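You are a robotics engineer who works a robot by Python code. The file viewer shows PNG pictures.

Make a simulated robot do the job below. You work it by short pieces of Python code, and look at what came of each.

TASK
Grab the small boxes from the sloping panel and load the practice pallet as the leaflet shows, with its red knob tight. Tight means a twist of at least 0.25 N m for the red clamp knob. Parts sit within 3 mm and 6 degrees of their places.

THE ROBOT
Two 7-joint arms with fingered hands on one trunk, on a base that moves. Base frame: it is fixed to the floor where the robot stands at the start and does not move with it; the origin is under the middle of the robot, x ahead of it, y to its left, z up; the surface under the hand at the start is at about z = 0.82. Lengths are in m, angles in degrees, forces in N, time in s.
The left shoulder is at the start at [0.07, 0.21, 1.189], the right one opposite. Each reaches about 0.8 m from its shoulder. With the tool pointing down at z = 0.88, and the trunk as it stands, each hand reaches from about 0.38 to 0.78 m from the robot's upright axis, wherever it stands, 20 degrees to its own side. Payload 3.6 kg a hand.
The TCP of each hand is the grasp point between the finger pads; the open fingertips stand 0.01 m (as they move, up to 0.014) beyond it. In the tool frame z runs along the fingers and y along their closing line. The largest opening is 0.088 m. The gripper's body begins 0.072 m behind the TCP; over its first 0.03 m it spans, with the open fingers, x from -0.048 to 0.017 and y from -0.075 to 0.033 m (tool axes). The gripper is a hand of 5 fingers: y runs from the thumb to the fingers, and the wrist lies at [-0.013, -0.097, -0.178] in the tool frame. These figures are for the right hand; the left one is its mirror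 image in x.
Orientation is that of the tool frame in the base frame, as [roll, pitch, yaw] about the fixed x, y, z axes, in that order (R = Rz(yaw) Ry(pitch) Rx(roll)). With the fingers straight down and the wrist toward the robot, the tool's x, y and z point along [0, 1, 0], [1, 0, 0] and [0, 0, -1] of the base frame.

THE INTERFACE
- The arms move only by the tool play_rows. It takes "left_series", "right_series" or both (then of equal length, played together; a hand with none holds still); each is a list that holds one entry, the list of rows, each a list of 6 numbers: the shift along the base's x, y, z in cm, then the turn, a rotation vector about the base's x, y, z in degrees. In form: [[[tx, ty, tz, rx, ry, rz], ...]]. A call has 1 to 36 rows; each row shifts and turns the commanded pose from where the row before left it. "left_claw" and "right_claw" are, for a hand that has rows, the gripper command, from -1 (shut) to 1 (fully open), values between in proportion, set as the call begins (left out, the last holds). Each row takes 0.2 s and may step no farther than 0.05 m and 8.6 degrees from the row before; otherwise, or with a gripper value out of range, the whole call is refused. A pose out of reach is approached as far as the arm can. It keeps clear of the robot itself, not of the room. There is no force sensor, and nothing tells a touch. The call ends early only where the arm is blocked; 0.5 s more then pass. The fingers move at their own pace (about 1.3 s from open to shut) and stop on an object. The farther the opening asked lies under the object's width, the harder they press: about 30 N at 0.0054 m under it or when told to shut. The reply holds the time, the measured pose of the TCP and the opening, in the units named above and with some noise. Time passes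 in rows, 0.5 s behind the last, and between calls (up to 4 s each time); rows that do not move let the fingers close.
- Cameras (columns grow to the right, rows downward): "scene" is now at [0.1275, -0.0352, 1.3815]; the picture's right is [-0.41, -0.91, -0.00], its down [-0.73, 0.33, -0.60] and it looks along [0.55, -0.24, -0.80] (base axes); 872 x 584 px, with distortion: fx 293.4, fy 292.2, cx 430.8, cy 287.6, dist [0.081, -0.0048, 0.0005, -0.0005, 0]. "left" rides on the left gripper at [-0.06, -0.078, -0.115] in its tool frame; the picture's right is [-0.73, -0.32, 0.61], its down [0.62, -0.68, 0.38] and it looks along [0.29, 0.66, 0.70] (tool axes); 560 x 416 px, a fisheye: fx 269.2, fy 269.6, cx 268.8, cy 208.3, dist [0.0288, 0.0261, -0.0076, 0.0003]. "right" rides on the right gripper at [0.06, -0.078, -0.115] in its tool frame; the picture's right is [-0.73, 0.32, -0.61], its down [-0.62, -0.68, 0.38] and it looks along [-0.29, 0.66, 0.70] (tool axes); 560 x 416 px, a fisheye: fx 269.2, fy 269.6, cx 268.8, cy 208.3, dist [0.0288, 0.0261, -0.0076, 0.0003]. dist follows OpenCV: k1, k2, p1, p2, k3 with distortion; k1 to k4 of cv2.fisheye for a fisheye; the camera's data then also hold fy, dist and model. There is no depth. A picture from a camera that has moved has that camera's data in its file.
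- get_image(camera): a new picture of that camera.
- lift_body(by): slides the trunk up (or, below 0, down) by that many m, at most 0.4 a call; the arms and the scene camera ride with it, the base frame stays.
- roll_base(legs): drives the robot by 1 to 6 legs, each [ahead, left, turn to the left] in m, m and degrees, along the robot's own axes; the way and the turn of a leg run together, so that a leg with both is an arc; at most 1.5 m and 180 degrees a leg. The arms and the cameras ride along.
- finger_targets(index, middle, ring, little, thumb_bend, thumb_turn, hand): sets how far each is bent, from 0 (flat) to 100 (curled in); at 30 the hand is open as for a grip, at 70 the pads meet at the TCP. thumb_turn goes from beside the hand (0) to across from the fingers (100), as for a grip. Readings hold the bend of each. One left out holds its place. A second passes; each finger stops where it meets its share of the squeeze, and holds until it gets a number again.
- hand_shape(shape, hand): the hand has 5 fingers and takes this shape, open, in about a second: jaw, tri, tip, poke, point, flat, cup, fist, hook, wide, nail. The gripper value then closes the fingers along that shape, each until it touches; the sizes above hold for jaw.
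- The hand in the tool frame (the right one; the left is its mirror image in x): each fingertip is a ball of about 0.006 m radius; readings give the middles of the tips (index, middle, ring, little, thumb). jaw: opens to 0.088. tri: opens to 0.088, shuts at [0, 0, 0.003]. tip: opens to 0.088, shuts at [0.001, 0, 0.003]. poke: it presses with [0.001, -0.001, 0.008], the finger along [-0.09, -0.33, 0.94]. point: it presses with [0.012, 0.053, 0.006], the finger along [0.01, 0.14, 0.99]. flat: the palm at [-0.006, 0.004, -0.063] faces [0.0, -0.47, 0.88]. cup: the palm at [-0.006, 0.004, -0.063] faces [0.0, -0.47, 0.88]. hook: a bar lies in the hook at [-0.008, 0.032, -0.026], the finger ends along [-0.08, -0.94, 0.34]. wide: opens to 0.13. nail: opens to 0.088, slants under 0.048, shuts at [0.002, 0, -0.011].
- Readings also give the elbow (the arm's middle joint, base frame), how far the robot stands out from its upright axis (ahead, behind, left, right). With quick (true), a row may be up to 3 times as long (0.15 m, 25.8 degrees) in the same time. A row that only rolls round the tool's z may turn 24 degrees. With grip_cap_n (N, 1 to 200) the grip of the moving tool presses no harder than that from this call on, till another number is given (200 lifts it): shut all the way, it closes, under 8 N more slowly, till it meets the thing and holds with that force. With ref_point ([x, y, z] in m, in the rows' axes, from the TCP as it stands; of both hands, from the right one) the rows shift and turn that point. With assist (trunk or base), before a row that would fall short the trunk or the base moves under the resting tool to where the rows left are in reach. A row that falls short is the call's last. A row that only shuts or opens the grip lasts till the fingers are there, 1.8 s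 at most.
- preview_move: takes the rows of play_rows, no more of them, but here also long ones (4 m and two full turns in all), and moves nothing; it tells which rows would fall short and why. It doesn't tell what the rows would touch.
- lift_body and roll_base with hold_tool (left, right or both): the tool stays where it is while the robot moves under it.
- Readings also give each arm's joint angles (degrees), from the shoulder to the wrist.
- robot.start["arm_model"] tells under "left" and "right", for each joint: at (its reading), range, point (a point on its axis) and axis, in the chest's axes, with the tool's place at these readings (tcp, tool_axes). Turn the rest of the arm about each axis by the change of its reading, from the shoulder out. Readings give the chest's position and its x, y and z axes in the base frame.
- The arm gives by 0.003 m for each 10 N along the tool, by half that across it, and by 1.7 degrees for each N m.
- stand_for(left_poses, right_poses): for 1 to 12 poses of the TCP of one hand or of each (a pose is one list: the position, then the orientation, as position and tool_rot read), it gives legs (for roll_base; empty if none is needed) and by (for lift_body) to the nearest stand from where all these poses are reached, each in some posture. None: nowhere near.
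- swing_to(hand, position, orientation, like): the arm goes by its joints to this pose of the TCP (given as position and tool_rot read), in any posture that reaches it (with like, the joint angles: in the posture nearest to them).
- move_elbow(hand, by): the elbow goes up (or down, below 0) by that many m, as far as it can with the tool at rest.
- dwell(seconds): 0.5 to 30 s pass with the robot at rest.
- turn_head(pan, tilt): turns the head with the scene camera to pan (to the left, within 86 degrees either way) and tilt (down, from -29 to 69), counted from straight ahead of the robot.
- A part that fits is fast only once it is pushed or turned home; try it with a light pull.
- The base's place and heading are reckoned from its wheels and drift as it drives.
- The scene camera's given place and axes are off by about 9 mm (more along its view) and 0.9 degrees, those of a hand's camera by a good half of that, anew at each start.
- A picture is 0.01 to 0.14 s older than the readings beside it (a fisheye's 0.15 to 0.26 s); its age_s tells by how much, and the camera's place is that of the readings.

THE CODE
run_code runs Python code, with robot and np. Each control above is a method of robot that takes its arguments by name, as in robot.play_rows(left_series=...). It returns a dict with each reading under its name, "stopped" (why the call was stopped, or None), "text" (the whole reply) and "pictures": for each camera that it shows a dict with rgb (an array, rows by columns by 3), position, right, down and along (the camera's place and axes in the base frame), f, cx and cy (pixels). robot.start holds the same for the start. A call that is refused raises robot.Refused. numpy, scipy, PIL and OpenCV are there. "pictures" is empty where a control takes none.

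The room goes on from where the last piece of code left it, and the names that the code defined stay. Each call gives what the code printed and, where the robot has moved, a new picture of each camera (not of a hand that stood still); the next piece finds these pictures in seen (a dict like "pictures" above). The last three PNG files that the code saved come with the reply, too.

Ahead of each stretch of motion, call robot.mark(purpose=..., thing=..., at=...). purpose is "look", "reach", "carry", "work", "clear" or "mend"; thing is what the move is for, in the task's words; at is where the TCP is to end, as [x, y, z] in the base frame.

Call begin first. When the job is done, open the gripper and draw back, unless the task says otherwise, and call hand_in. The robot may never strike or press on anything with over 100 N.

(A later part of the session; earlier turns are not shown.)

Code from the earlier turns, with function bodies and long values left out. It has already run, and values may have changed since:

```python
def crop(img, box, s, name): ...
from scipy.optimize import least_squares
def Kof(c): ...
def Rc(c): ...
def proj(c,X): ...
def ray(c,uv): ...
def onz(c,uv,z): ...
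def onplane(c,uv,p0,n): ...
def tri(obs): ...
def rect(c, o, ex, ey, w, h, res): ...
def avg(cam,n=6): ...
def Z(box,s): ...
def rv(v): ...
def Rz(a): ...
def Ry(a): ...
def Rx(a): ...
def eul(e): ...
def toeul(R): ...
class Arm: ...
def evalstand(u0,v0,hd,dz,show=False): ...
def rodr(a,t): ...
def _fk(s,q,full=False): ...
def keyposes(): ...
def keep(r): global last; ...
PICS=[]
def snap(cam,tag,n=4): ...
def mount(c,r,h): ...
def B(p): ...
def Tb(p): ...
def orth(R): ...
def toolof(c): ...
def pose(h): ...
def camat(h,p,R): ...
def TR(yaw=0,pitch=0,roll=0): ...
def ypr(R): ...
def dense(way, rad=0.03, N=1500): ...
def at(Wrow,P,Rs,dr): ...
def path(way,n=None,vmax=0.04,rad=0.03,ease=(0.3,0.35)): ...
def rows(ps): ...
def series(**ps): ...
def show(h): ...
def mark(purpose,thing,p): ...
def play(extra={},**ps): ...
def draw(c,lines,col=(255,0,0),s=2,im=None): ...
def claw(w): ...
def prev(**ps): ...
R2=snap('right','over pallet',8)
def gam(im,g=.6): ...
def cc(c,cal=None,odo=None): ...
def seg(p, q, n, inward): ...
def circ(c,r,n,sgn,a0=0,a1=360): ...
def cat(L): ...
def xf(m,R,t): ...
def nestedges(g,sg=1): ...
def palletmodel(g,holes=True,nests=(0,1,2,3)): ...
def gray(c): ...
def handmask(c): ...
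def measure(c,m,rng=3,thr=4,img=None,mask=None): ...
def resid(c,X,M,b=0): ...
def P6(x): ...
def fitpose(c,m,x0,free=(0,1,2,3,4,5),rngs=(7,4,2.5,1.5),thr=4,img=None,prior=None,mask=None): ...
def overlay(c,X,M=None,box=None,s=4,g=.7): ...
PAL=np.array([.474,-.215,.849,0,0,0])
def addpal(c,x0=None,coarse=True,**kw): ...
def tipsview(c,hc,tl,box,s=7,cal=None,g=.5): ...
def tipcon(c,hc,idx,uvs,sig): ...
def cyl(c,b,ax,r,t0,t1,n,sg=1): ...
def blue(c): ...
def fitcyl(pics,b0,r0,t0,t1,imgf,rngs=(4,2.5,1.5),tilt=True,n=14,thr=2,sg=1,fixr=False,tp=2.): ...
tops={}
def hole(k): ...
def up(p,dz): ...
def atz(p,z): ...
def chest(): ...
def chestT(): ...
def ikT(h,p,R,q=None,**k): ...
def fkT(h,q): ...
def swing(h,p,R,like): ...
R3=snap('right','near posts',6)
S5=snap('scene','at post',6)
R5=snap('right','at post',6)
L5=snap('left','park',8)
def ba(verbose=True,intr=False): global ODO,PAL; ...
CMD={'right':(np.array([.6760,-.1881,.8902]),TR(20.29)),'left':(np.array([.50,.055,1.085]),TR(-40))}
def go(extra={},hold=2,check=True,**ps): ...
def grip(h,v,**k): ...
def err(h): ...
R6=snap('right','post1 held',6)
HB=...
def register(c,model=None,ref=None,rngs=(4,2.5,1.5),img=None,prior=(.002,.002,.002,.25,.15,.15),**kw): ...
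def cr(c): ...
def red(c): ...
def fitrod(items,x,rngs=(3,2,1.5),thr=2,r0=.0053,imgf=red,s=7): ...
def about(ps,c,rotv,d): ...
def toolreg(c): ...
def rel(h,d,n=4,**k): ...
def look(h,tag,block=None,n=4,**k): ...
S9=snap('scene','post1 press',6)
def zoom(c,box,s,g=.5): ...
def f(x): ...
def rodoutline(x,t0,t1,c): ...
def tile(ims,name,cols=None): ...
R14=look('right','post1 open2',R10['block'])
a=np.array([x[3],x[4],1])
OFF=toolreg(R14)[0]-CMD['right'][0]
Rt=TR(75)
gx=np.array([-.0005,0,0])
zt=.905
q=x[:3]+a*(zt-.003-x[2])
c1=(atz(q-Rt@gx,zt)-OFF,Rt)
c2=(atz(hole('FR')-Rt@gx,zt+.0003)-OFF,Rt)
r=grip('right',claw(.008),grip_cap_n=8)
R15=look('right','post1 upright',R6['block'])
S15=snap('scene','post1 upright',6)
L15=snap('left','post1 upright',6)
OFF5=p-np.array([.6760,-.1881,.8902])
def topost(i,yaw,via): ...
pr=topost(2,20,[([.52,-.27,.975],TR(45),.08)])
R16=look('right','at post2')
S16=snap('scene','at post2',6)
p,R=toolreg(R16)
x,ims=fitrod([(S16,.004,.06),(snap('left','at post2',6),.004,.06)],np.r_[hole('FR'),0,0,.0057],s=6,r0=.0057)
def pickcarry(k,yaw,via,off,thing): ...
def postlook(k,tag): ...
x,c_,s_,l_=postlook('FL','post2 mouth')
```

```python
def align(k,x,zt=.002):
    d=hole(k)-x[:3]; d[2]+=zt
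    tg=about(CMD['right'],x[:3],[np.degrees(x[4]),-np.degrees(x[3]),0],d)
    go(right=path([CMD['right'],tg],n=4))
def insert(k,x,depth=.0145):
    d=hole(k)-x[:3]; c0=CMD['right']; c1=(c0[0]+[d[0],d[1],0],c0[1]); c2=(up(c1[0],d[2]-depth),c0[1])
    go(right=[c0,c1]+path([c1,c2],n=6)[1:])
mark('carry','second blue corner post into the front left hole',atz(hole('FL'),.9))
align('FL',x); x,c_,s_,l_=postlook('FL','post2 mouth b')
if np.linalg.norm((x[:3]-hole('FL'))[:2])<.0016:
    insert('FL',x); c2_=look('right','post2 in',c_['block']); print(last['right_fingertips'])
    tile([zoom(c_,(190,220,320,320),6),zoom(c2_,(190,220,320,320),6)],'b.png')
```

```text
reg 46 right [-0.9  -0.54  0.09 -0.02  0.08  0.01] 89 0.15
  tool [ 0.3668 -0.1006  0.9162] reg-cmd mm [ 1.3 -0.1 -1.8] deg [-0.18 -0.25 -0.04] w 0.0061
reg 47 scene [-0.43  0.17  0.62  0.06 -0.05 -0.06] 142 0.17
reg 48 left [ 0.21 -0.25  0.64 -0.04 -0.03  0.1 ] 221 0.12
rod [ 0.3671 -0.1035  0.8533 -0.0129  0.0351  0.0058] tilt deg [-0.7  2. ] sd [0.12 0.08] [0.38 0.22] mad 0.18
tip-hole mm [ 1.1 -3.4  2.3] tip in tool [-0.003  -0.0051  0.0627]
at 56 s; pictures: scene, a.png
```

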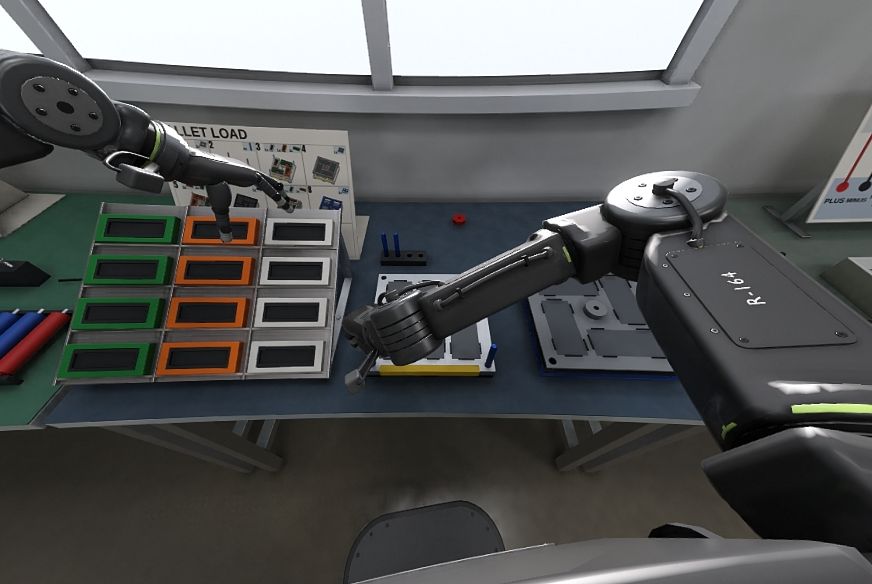

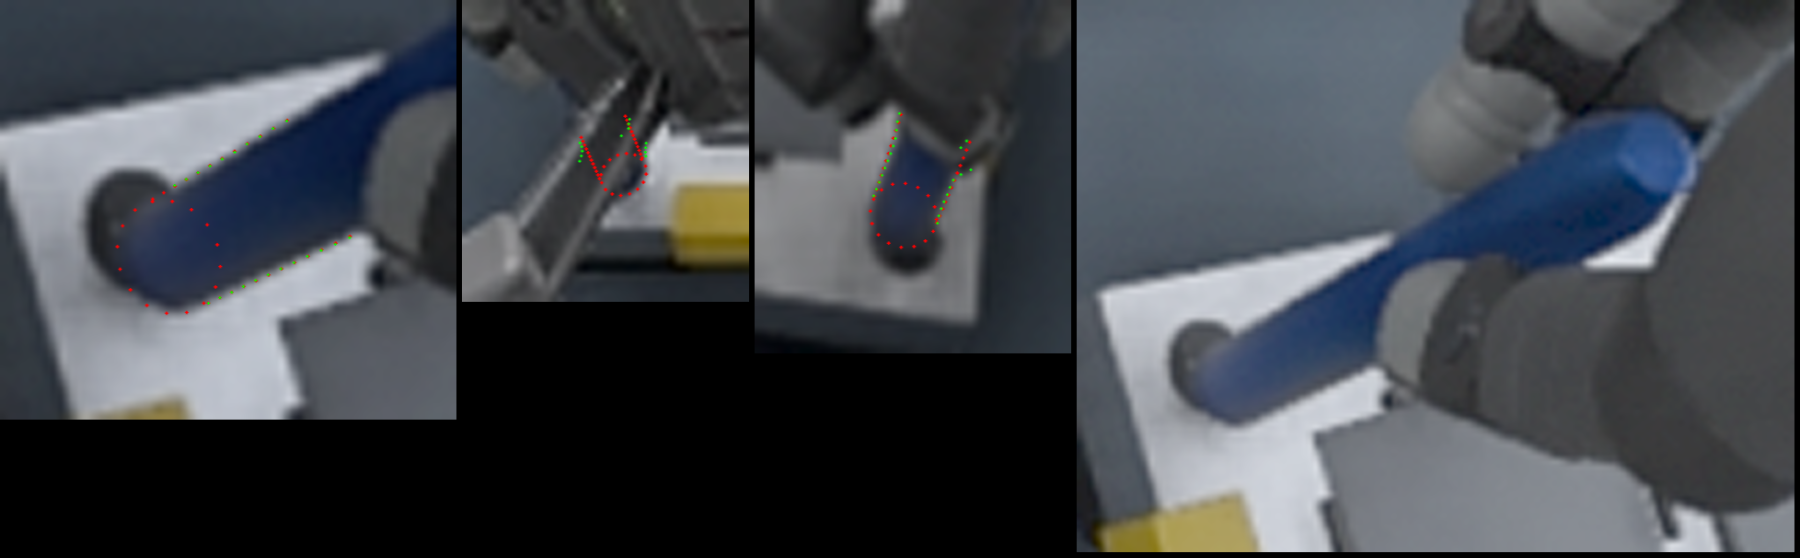

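```python
print(last['right_fingertips'],last['right_bend'])
d=hole('FL')-x[:3]; rel('right',[d[0],d[1]+.0003,-.0005],n=2)
x,c_,s_,l_=postlook('FL','post2 mouth c'); print(last['right_fingertips'],last['time'])
```

```text
[[0.0073, 0.0079, 0.0024], [-0.0073, 0.0085, 0.0036], [-0.0213, -0.0066, -0.0482], [-0.03, -0.0067, -0.0534], [0.0001, -0.0109, 0.0034]] [68.0, 67.0, 96.0, 97.0, 66.0, 100.0]
reg 49 right [-1.07  0.24  1.74 -0.07  0.02 -0.03] 91 0.12
  tool [ 0.3657 -0.0969  0.9154] reg-cmd mm [ 1.3 -0.1 -2.2] deg [-0.22 -0.27 -0.07] w 0.0053
reg 50 scene [ 0.5  -0.08 -1.09  0.22 -0.36  0.05] 143 0.23
reg 51 left [ 0.21 -0.32  0.54 -0.04 -0.04  0.07] 221 0.12
rod [ 0.367  -0.1003  0.8524  0.0272  0.1135  0.0062] tilt deg [1.6 6.5] sd [0.6  0.35] [2.23 1.22] mad 0.56
tip-hole mm [ 0.9 -0.2  1.4] tip in tool [-0.004  -0.0048  0.0627]
[[0.0068, 0.0075, 0.0038], [-0.0073, 0.0085, 0.0036], [-0.0213, -0.0066, -0.0482], [-0.03, -0.0067, -0.0534], [0.0001, -0.0109, 0.0034]] 56.7
at 57 s; pictures: scene, right, a.png
```

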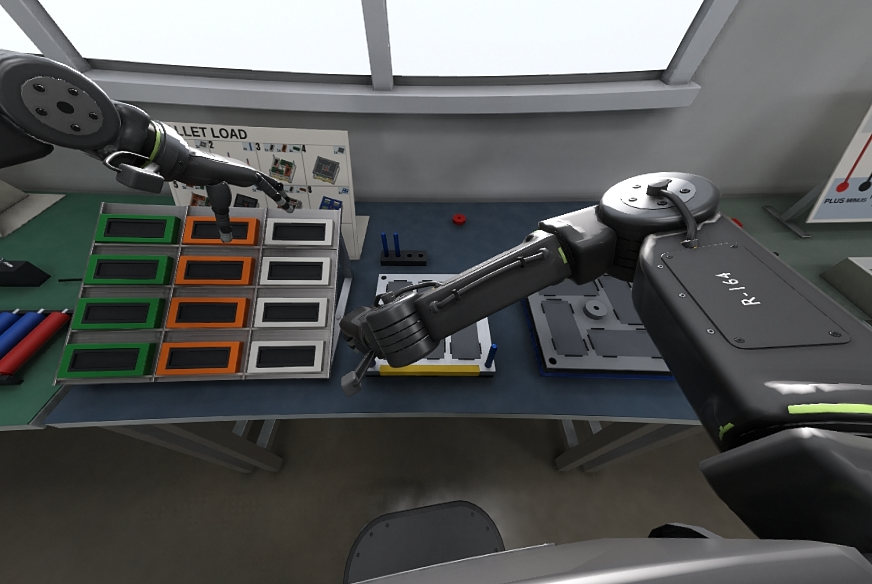

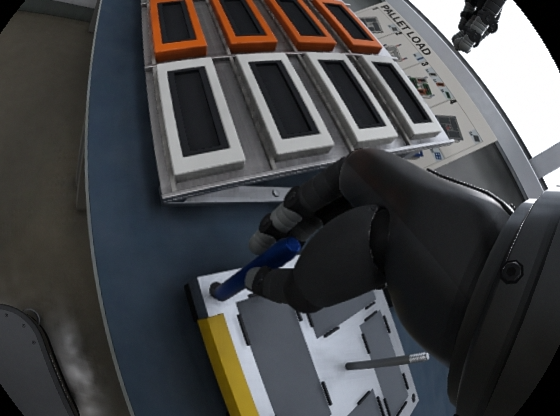

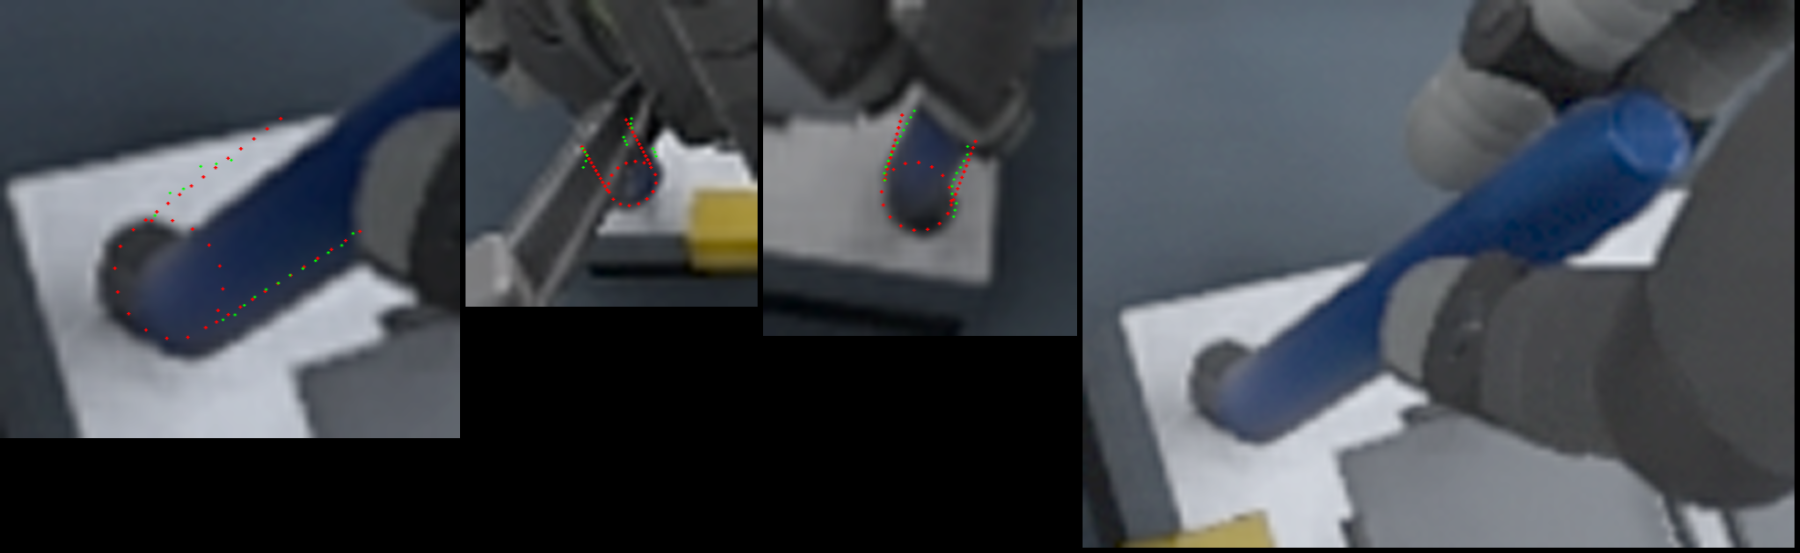

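```python
mark('mend','second blue corner post: lift its tip off the pallet',up(CMD['right'][0],.006))
rel('right',[.0005,-.002,.006],n=3)
tag='post2 lifted'; c=look('right',tag,c_['block']); s=snap('scene',tag,6); l=snap('left',tag,6); register(s); register(l)
tile([zoom(c,(190,220,320,320),8),zoom(l,(495,170,540,225),12)],'a.png')
# length of the post: top of the standing one and of those in the holder
tile([zoom(S16,(480,335,505,370),16),zoom(PICS[42],(505,15,540,85),12),zoom(R16,(215,135,315,265),7)],'b.png'); print(PICS[42]['cam'],PICS[42]['tag'])
```

```text
reg 52 right [ 0.29 -1.11  1.36 -0.11 -0.06  0.03] 91 0.14
  tool [ 0.3671 -0.0987  0.9216] reg-cmd mm [ 2.2  0.1 -2. ] deg [-0.17 -0.27 -0.05] w 0.0052
reg 53 scene [ 0.26 -0.02 -0.07  0.14 -0.18 -0.01] 147 0.19
reg 54 left [ 0.3  -0.34  0.57 -0.03 -0.02  0.07] 221 0.13
left at post2
at 58 s; pictures: scene, right, a.png, b.png
```

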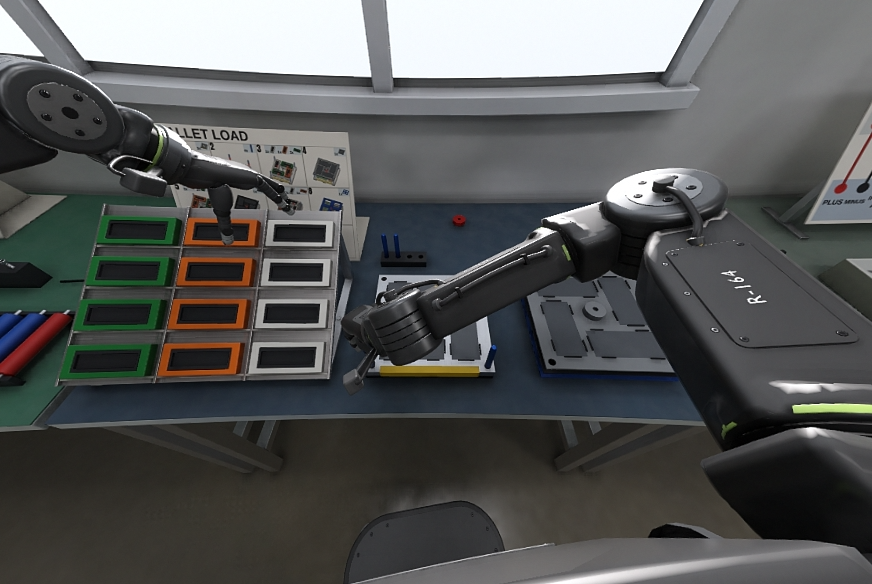

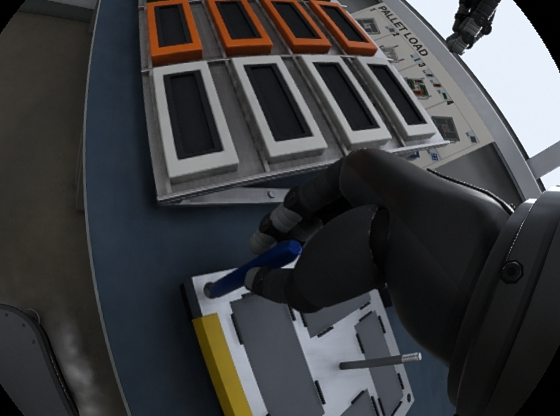

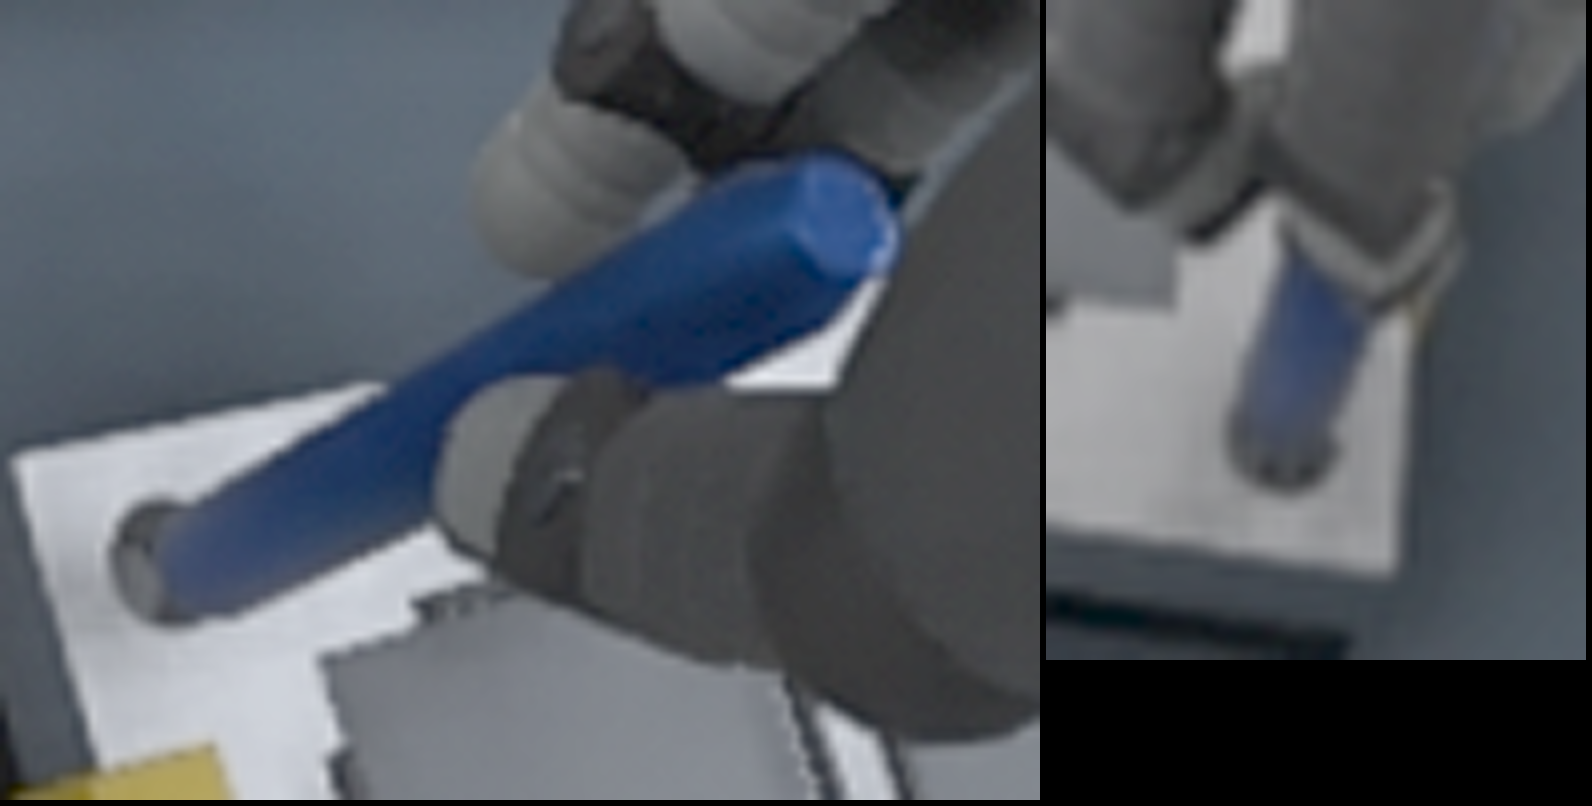

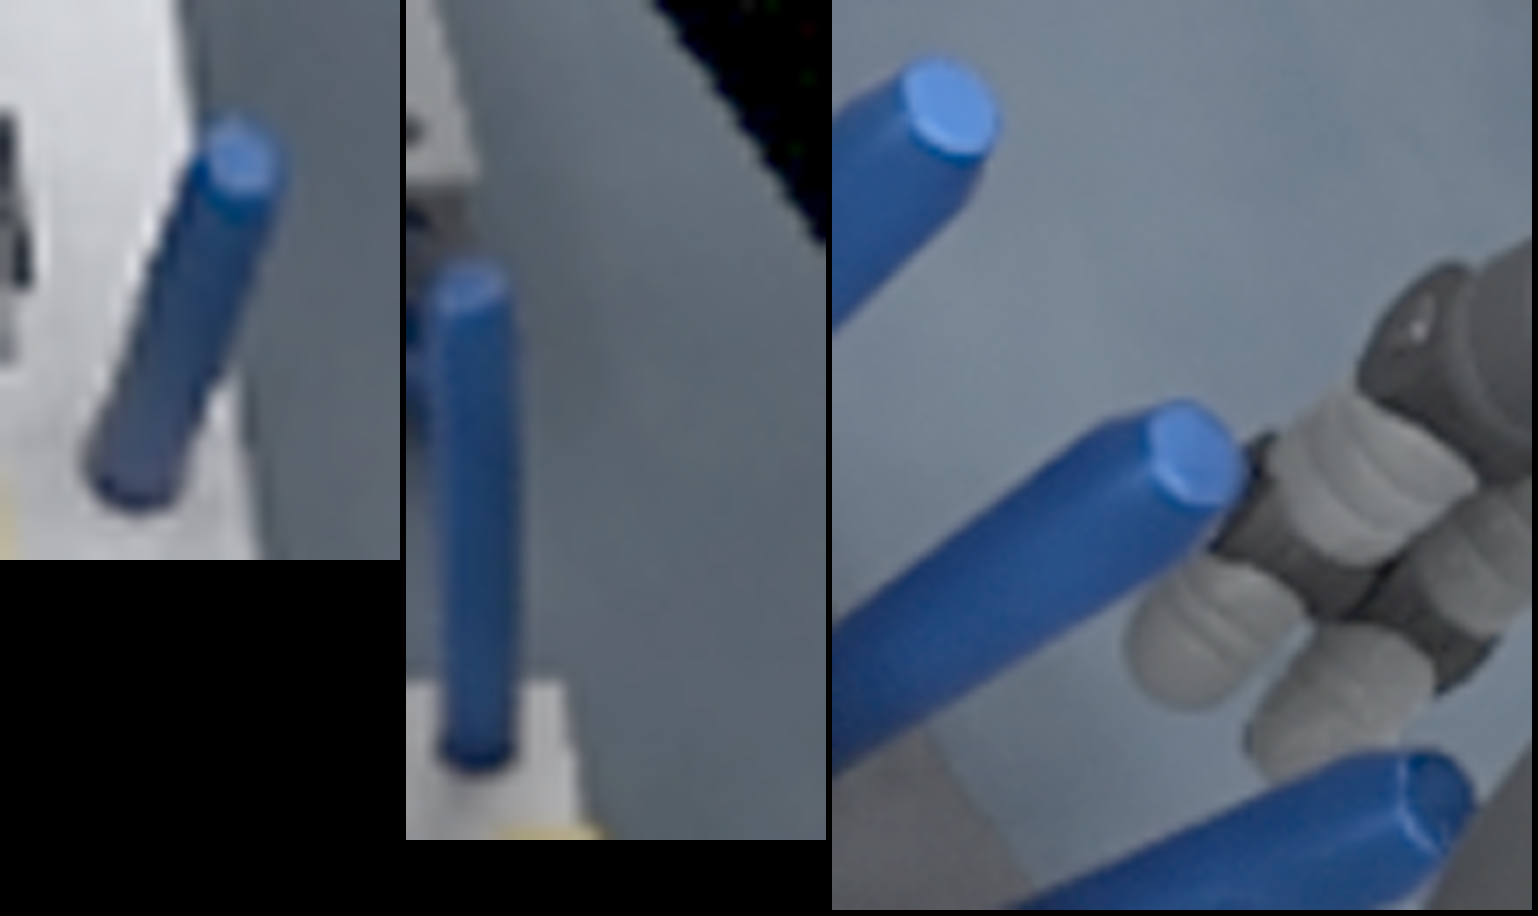

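```python
L16=PICS[42]; register(L16)
t1,e=tri([(cr(S16),Z((480,335),16)(238,158)),(cr(L16),Z((505,15),12)(472-406,287))]); print('post1 top',t1-hole('FR'),e)
def onaxis(c,uv,p0,ax):
    ax=np.array(ax)/np.linalg.norm(ax); r=ray(c,uv)[0]; A=np.c_[ax,-r]; t=np.linalg.lstsq(A,c['position']-p0,rcond=None)[0]; return t[0],np.linalg.norm(A@t-(c['position']-p0))
z=Z((215,135),7)
for i,uv in ((0,(950-832,108)),(1,(1194-832,453)),(2,(1439-832,801))): print(i,onaxis(cr(R16),z(*uv),atz(tops[i],0),[0,0,1]))
p,R=toolreg(c); tip=p+R@np.array([-.003,-.005,.066])
x,ims=fitrod([(c,.006,.032),(l,.008,.028)],np.r_[tip,0,.02,.0057],s=9,r0=.0057,rngs=(5,3,2,1.5))
t,e=onaxis(cr(c),Z((190,220),8)(843,219),x[:3],[x[3],x[4],1]); print('top at',t,e,'tip-hole',x[:3]-hole('FL'))
tile(ims,'a.png')
```

```text
reg 42 left [ 0.14 -0.4   0.55 -0.07 -0.05  0.05] 238 0.12
post1 top [-0.0003  0.0003  0.0744] [0.1507889421393618, 0.18562838338524557]
0 (np.float64(0.9140697763540858), np.float64(0.0006343568389093077))
1 (np.float64(0.9140000191257773), np.float64(0.0008585679538249549))
2 (np.float64(0.9134601811675965), np.float64(0.0004507171049790084))
rod [ 0.3665 -0.1016  0.8554 -0.0217  0.0321  0.0057] tilt deg [-1.2  1.8] sd [0.06 0.03] [0.17 0.08] mad 0.07
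top at 0.09058675000201456 9.140349796671728e-05 tip-hole [ 0.0005 -0.0015  0.0043]
at 58 s; pictures: a.png
```

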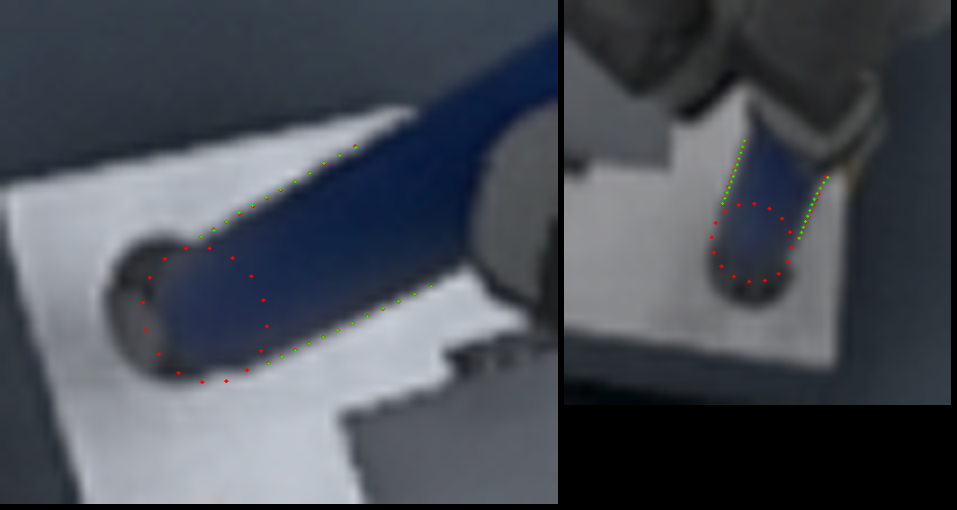

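```python
def insert(k,x,depth=.0155,tilt=True):
    d=hole(k)-x[:3]; c0=CMD['right']; c1=about(c0,x[:3],[np.degrees(x[4])*tilt,-np.degrees(x[3])*tilt,0],[d[0],d[1],0]); c2=(up(c1[0],d[2]-depth),c1[1])
    go(right=path([c0,c1],n=2)+path([c1,c2],n=7,ease=(.5,.3))[1:])
x[:3]+=np.array([x[3],x[4],1])*(t-.090)
mark('carry','second blue corner post into the front left hole',atz(hole('FL'),.9))
insert('FL',x); c2_=look('right','post2 in',c_['block']); print(last['right_fingertips'])
tile([zoom(c,(190,220,320,320),6),zoom(c2_,(190,220,320,320),6)],'b.png')
```

```text
reg 55 right [ 0.55  0.03  1.16 -0.12 -0.01 -0.08] 75 0.14
  tool [ 0.3667 -0.0993  0.9019] reg-cmd mm [ 0.9  0.3 -1.3] deg [-0.06  0.01  0.04] w 0.0052
[[0.0068, 0.0075, 0.0038], [-0.0073, 0.0085, 0.0036], [-0.0213, -0.0066, -0.0482], [-0.03, -0.0067, -0.0534], [0.0001, -0.0109, 0.0034]]
at 60 s; pictures: scene, right, b.png
```

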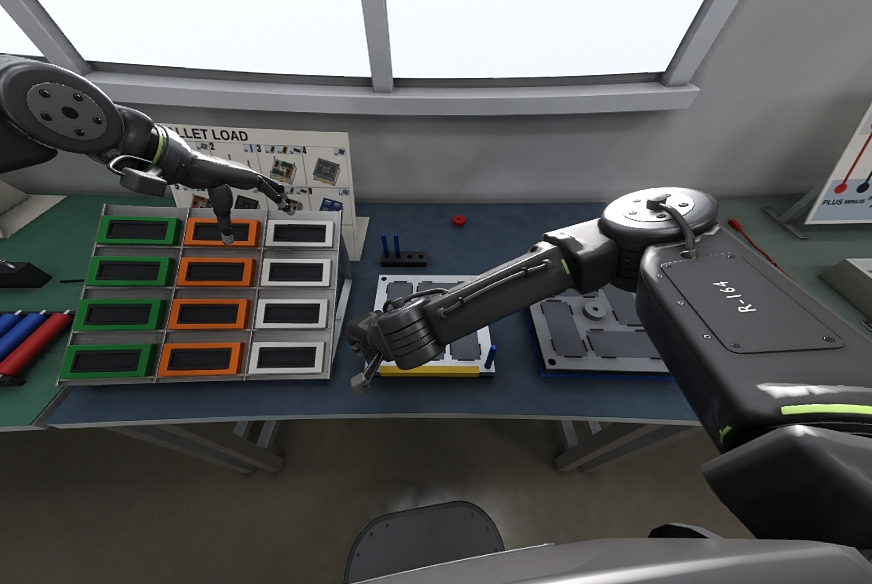

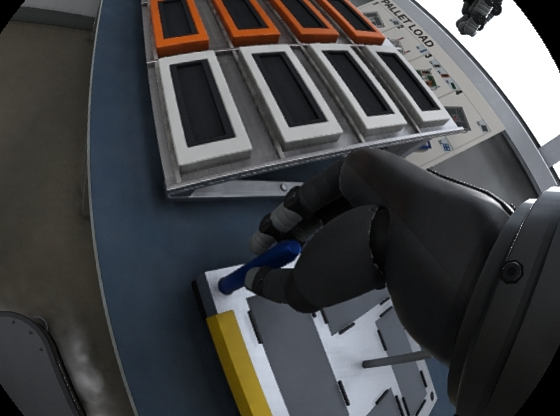

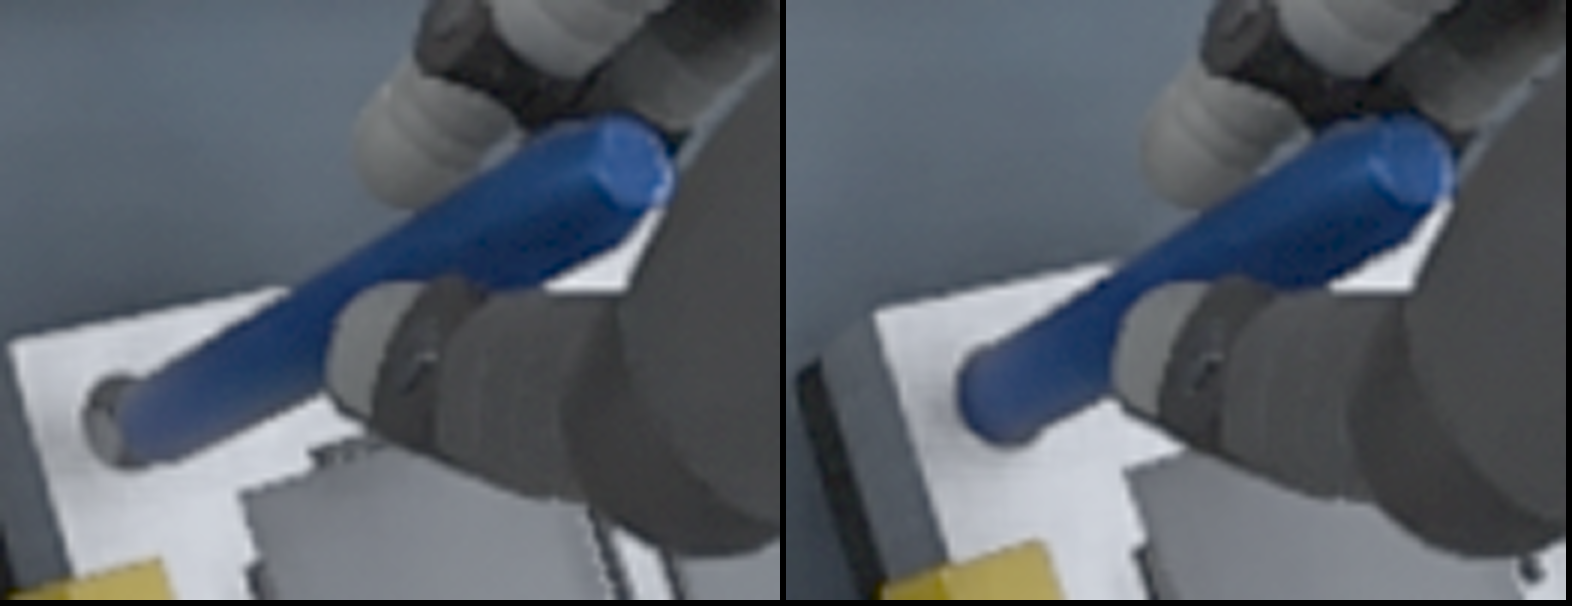

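```python
def release_post(thing):
    c=CMD['right']; mark('clear',thing,atz(c[0],.96))
    go(dict(right_claw=claw(.032)),right=[c,(up(c[0],-.001),c[1]),(up(c[0],-.001),c[1])],hold=0)
def pickcarry(k,yaw,via,off,thing):
    r=grip('right',claw(.007),grip_cap_n=8); print('grip',r['right_width'],r['right_fingertips'])
    assert .006<r['right_width']<.014
    p0,R0_=CMD['right']; h=hole(k); e=atz(h,PAL[2]+.007+.0655)-off
    pr=path([(p0,R0_),(up(p0,.068),R0_,.03)]+via+[(atz(e,.955),TR(yaw),.03),(e,TR(yaw))],vmax=.03,ease=(.35,.35))
    mark('carry',thing+' to its hole',pr[-1][0]); go(right=pr); print(last['right_width'],last['right_fingertips'],last['right_joint angles'])
def postlook(k,tag,use='rsl'):
    c=look('right',tag,HB['right']+[[(205,270),(250,255),(250,300),(205,305)]]); s=snap('scene',tag,6); l=snap('left',tag,6); register(s); register(l)
    p,R=toolreg(c); tip=p+R@np.array([-.0015,-.002,.0655])
    x,ims=fitrod([it for it,u in zip([(c,.006,.032),(s,.006,.028),(l,.006,.035)],'rsl') if u in use],np.r_[tip,0,0,.0057],s=8,r0=.0057,rngs=(5,3,2,1.5))
    print('tip-hole mm',((x[:3]-hole(k))*1e3).round(1),'tip in tool',R.T@(x[:3]-p))
    tile(ims+[overlay(cr(c),circ(x[:3]+.09*np.array([x[3],x[4],1]),.0036,16,1)[0],box=(190,220,320,320),s=6)],'a.png'); return x,c,s,l
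release_post('second blue corner post')
pr=topost(1,20,[([.52,-.125,.975],TR(32),.08)])[2:]
mark('reach','third blue corner post',pr[-1][0]); go(right=pr)
c=look('right','at post3'); p,R=toolreg(c); q=R.T@(tops[1]-p); print('post in tool',q)
tile([overlay(cr(c),rodoutline(np.r_[atz(tops[1],.84),0,0,.0057],0,.07,cr(c)),box=(170,180,330,330),s=5)],'b.png')
if np.hypot(q[0]+.001,q[1])<.003:
    pickcarry('BR',10,[([.62,-.22,.96],TR(15),.05)],np.array([.0007,.0005,-.0015]),'third blue corner post')
    x,c_,s_,l_=postlook('BR','post3 mouth')
```

```text
reg 56 right [-1.05 -0.39  2.06 -0.12 -0.03  0.02] 29 0.14
  tool [ 0.6766 -0.1289  0.887 ] reg-cmd mm [ 1.   0.6 -3.5] deg [-0.15  0.04 -0.22] w 0.0313
post in tool [ 0.0001  0.0001 -0.029 ]
grip 0.0074 [[0.0065, 0.0083, 0.003], [-0.0079, 0.0097, 0.0026], [-0.0209, -0.0063, -0.0484], [-0.0303, -0.007, -0.0536], [0.0, -0.0091, 0.0014]]
0.0052 [[0.007, 0.0079, 0.0039], [-0.0079, 0.0097, 0.0026], [-0.021, -0.0051, -0.0474], [-0.0307, -0.0058, -0.0531], [-0.0002, -0.0112, 0.0031]] [91.5, 46.2, -107.7, 99.5, 52.4, -54.0, 67.9]
reg 57 right [ 0.63  2.42 -1.38 -0.13  0.01 -0.06] 94 0.12
  tool [ 0.5883 -0.3274  0.9252] reg-cmd mm [ 0.4 -2.   0.1] deg [ 0.07 -0.18  0.02] w 0.0052
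reg 58 scene [ 0.1   0.08  0.19 -0.01  0.03  0.1 ] 231 0.16
reg 59 left [-0.59  0.54 -0.21  0.02 -0.07  0.19] 237 0.12
rod [ 0.5902 -0.3265  0.8597 -0.0222 -0.0365  0.0051] tilt deg [-1.3 -2.1] sd [0.44 0.37] [1.12 0.95] mad 0.3
tip-hole mm [ 1.7 -1.6  8.6] tip in tool [0.0005 0.0019 0.0655]
at 71 s; pictures: scene, right, b.png, a.png
```

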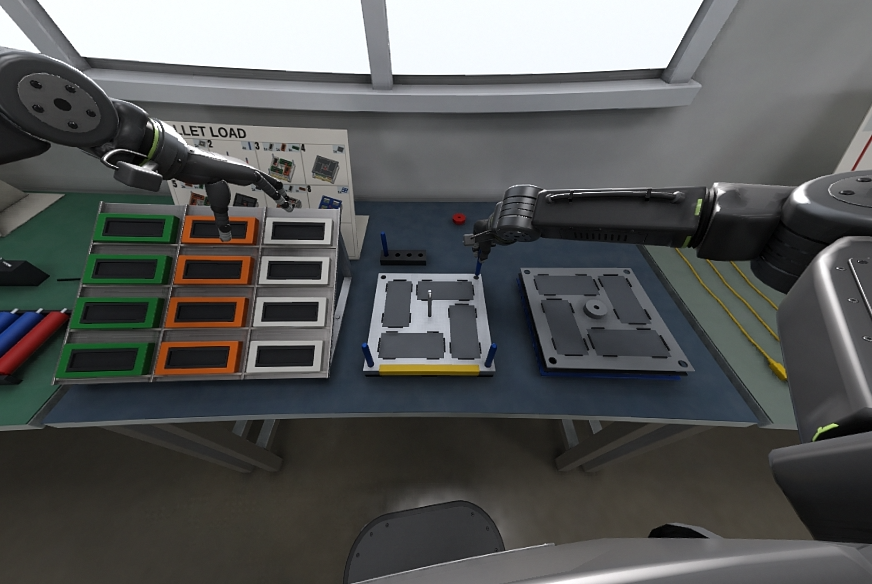

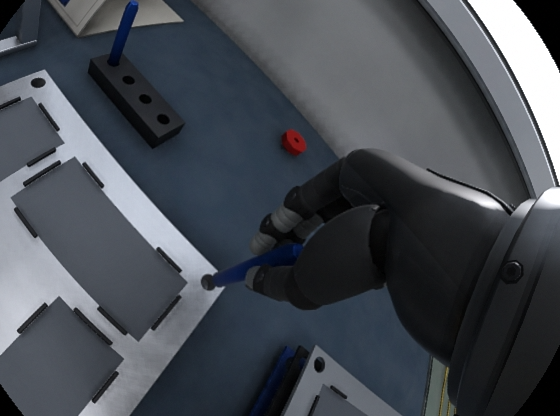

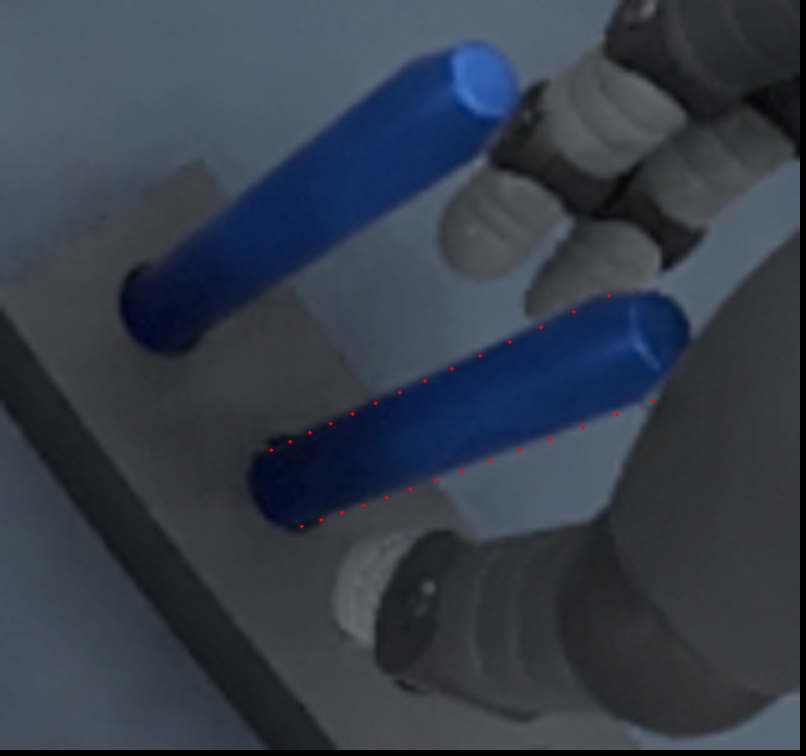

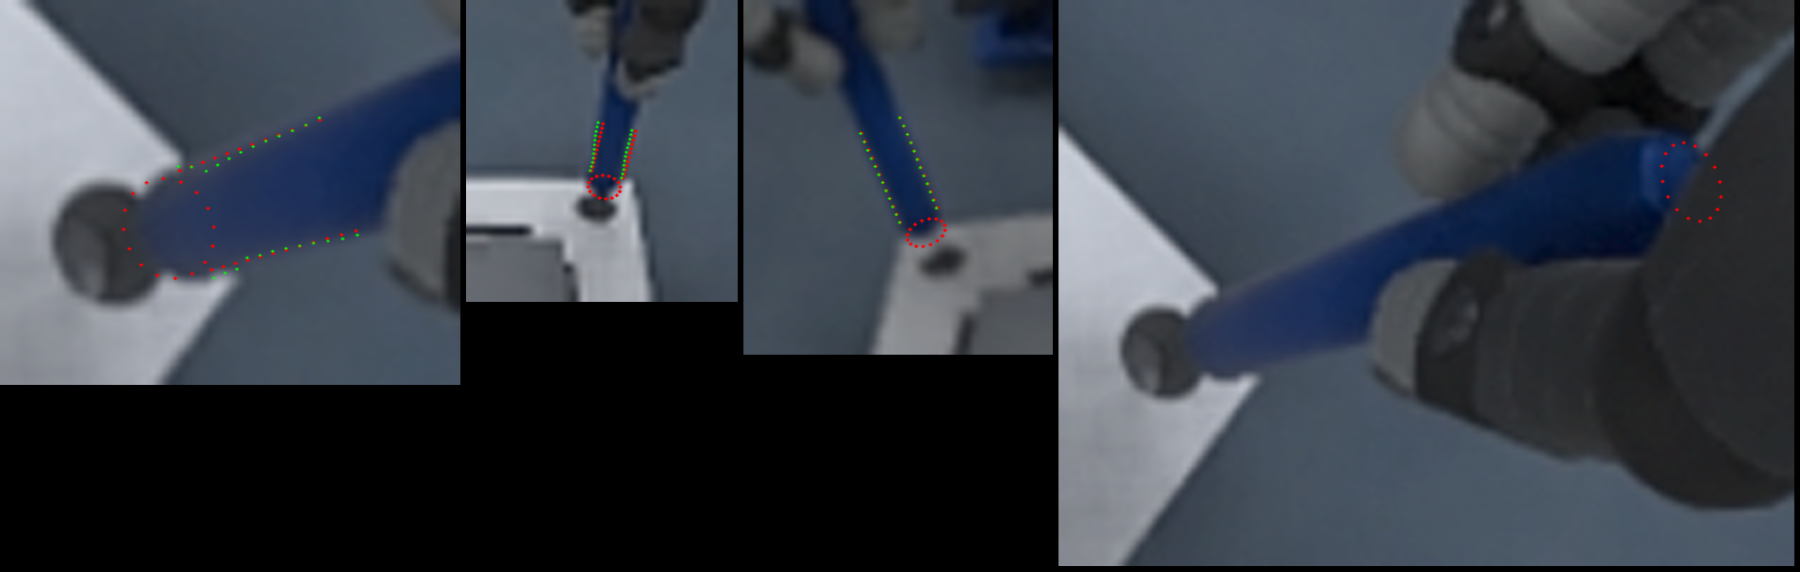

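```python
def fitrod2(items,x,pts=[],rngs=(3,2,1.5),thr=2,imgf=red,s=8,L=.09):
    x=np.array(x,float); n=len(items); zoom_=s; ds=[cr(c) for c,_,_ in items]
    mod=lambda d,x,t0,t1:cyl(d,x[:3],[x[3],x[4],1],.0057,t0,t1,12); sc=np.array([.001,.001,.001,.01,.01]); z0=x[2]; b=np.zeros(n)
    for rg in rngs:
        Ms=[measure(d,mod(d,x,a,b_),rg,thr,imgf(c),mask=np.ones(c['rgb'].shape[:2],np.uint8)) for (c,a,b_),d in zip(items,ds)]
        def f(z):
            y=x[:5]+z[:5]*sc; top=y[:3]+L*np.array([y[3],y[4],1])
            return np.concatenate([resid(d,mod(d,y,a,b_)[0],M,z[5+i])*.5 for i,((c,a,b_),d,M) in enumerate(zip(items,ds,Ms))]+[(proj(cr(c),top)[0]-uv)*.5 for c,uv in pts]+[y[3:5]/.1*.3,[(y[2]-z0)/.002*.3],z[5:]*.3])
        s=least_squares(f,np.r_[np.zeros(5),b],loss='soft_l1',f_scale=.2); x[:5]+=s.x[:5]*sc; b=s.x[5:]
    print('rod',x[:3].round(4),'tilt',np.degrees(x[3:5]).round(1),'bias',b.round(2),'mad',round(2*1.48*np.median(np.abs(s.fun)),2))
    return x,[overlay(d,np.vstack([mod(d,x,a,b_)[0],circ(x[:3],.0057,16,1)[0],circ(x[:3]+L*np.array([x[3],x[4],1]),.0036,12,1)[0]]),M,s=zoom_) for (c,a,b_),d,M in zip(items,ds,Ms)]
x,ims=fitrod2([(c_,.008,.034),(s_,.006,.04),(l_,.008,.045)],x,pts=[(c_,[300,250.4])],s=7); tile(ims,'a.png')
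p,R=toolreg(c_); print('tip-hole',(x[:3]-hole('BR'))*1e3,'at pads, tool frame',R.T@(x[:3]+np.array([x[3],x[4],1])*(p[2]-.003-x[2])-p)*1e3)
```

```text
rod [ 0.5903 -0.3268  0.8603] tilt [-1.8 -1. ] bias [-0.89 -0.23 -0.28] mad 0.3
tip-hole [ 1.7088 -1.9199  9.1672] at pads, tool frame [-0.5663 -0.0363  2.9996]
at 71 s; pictures: a.png
```

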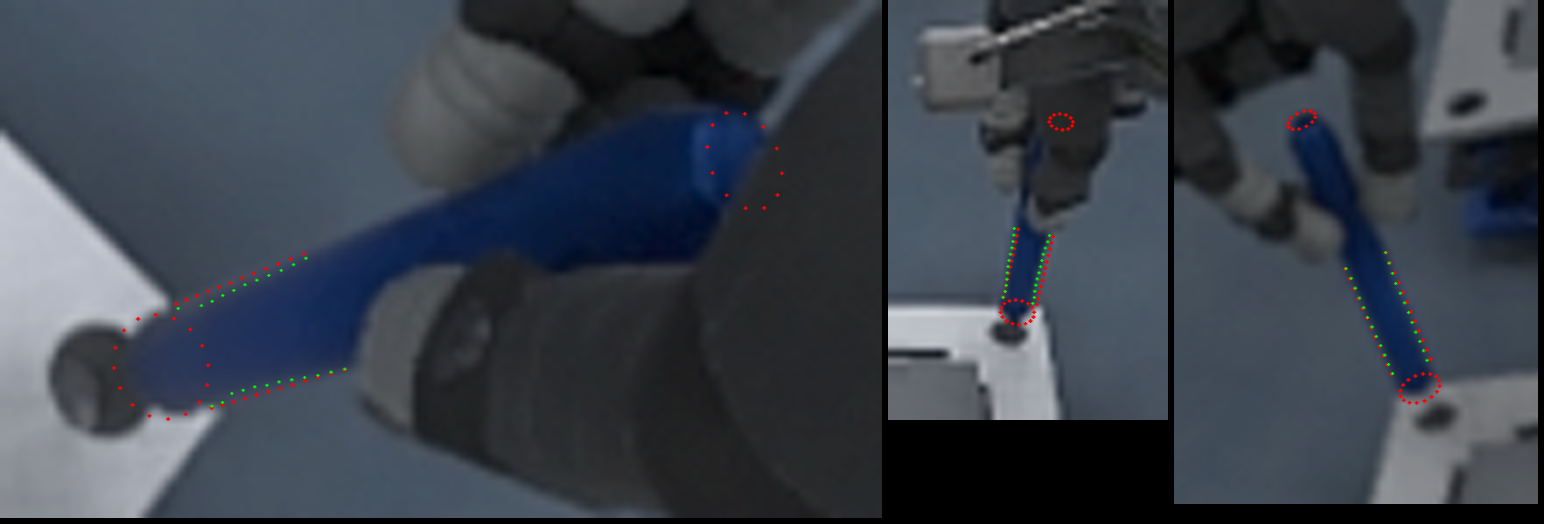

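```python
mark('carry','third blue corner post into the back right hole',atz(hole('BR'),.9))
insert('BR',x,depth=.0145); c2_=look('right','post3 in',c_['block']); print(last['right_fingertips'])
tile([zoom(c_,(190,220,320,320),6),zoom(c2_,(190,220,320,320),6)],'b.png')
```

```text
reg 60 right [ 0.41  1.34 -0.02 -0.19  0.05 -0.24] 88 0.11
  tool [ 0.5886 -0.3229  0.9011] reg-cmd mm [ 0.5 -0.6 -0.3] deg [ 0.2  -0.25  0.03] w 0.0052
[[0.007, 0.0079, 0.0039], [-0.0079, 0.0097, 0.0026], [-0.021, -0.0051, -0.0474], [-0.0307, -0.0058, -0.0531], [-0.0002, -0.0112, 0.0031]]
at 74 s; pictures: scene, right, b.png
```

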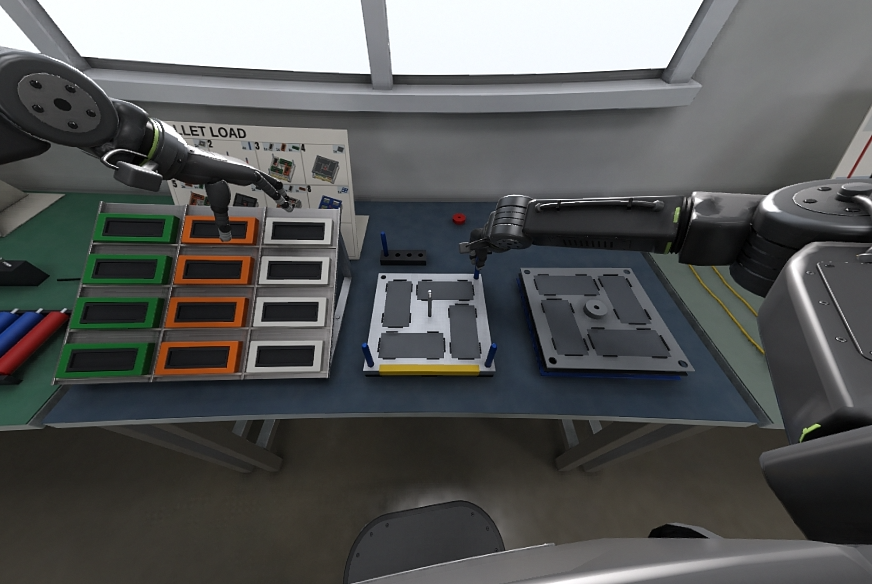

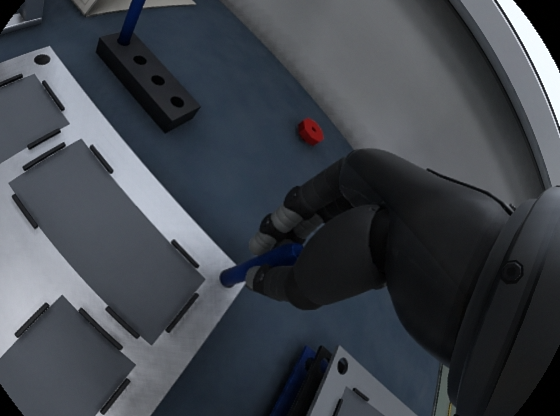

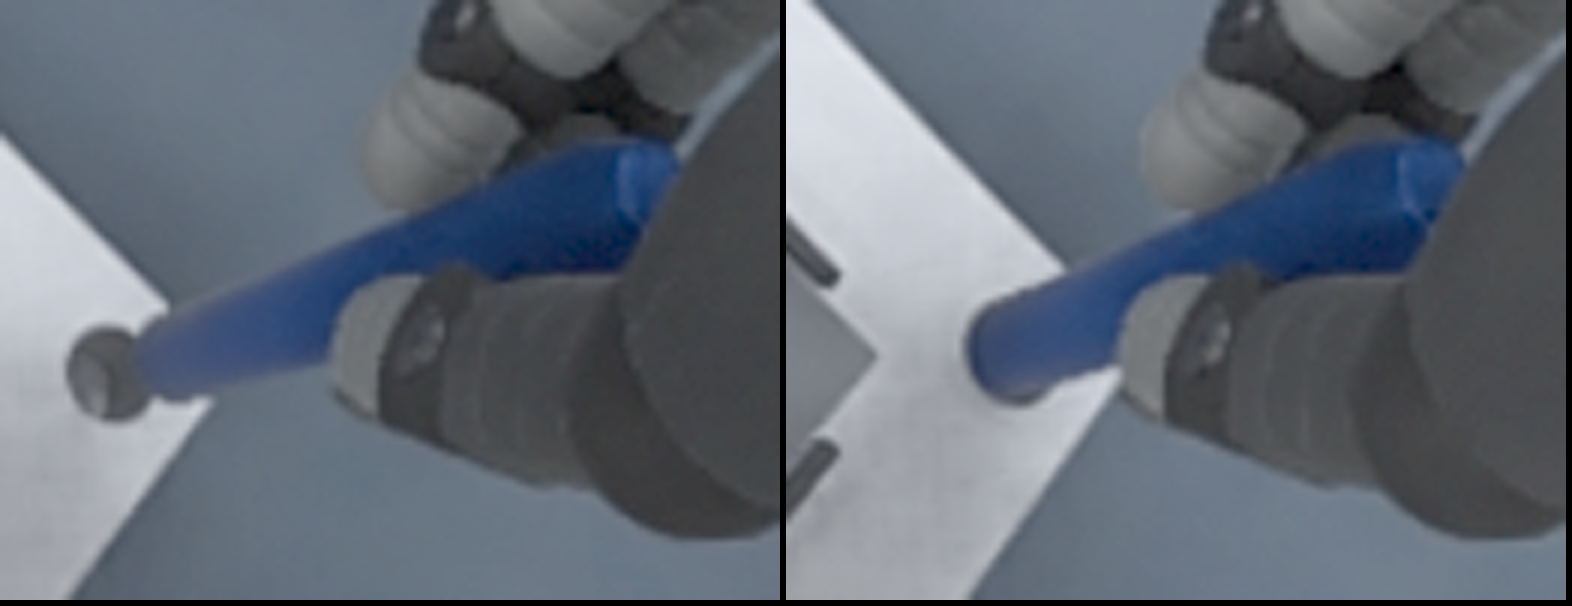

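```python
release_post('third blue corner post')
pr=topost(0,30,[])[2:]
mark('reach','fourth blue corner post',pr[-1][0]); go(right=pr)
c=look('right','at post4'); p,R=toolreg(c); q=R.T@(tops[0]-p); print('post in tool',q)
tile([overlay(cr(c),rodoutline(np.r_[atz(tops[0],.84),0,0,.0057],0,.07,cr(c)),box=(170,180,330,330),s=5)],'b.png')
if np.hypot(q[0]+.001,q[1])<.003:
    pickcarry('BL',32,[],np.array([.0007,.0003,-.0015]),'fourth blue corner post')
    x,c_,s_,l_=postlook('BL','post4 mouth')
```

```text
reg 61 right [ 0.42 -1.2   2.02  0.11 -0.01  0.02] 27 0.14
  tool [ 0.6763 -0.0984  0.887 ] reg-cmd mm [ 0.7  1.4 -3.5] deg [ 0.07 -0.1  -0.02] w 0.0289
post in tool [-0.0007  0.0001 -0.029 ]
grip 0.0106 [[0.0072, 0.0086, 0.0028], [-0.0086, 0.0104, 0.0032], [-0.0207, -0.0065, -0.0484], [-0.0297, -0.0071, -0.0543], [0.0, -0.0092, 0.0015]]
0.0084 [[0.0072, 0.0086, 0.0028], [-0.0065, 0.0087, 0.0038], [-0.0206, -0.0054, -0.0477], [-0.0296, -0.0068, -0.0525], [-0.0006, -0.0109, 0.002]] [89.2, 13.0, -105.1, 74.1, 64.3, -47.7, 51.3]
reg 62 right [ 0.46 -0.22 -0.19  0.15 -0.01  0.04] 51 0.12
  tool [ 0.5911 -0.1024  0.9228] reg-cmd mm [ 2.1 -0.9 -2.3] deg [-0.03  0.11 -0.21] w 0.0084
reg 63 scene [ 0.14  0.05  0.22  0.07 -0.07  0.03] 230 0.14
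reg 64 left [-0.57  1.28  0.41  0.   -0.    0.08] 214 0.11
rod [ 0.5869 -0.1037  0.8573  0.0466  0.0317  0.0052] tilt deg [2.7 1.8] sd [1.56 0.56] [3.64 1.28] mad 0.69
tip-hole mm [-2.8 -2.5  6.2] tip in tool [ 0.0011 -0.0042  0.0655]
at 83 s; pictures: scene, right, b.png, a.png
```

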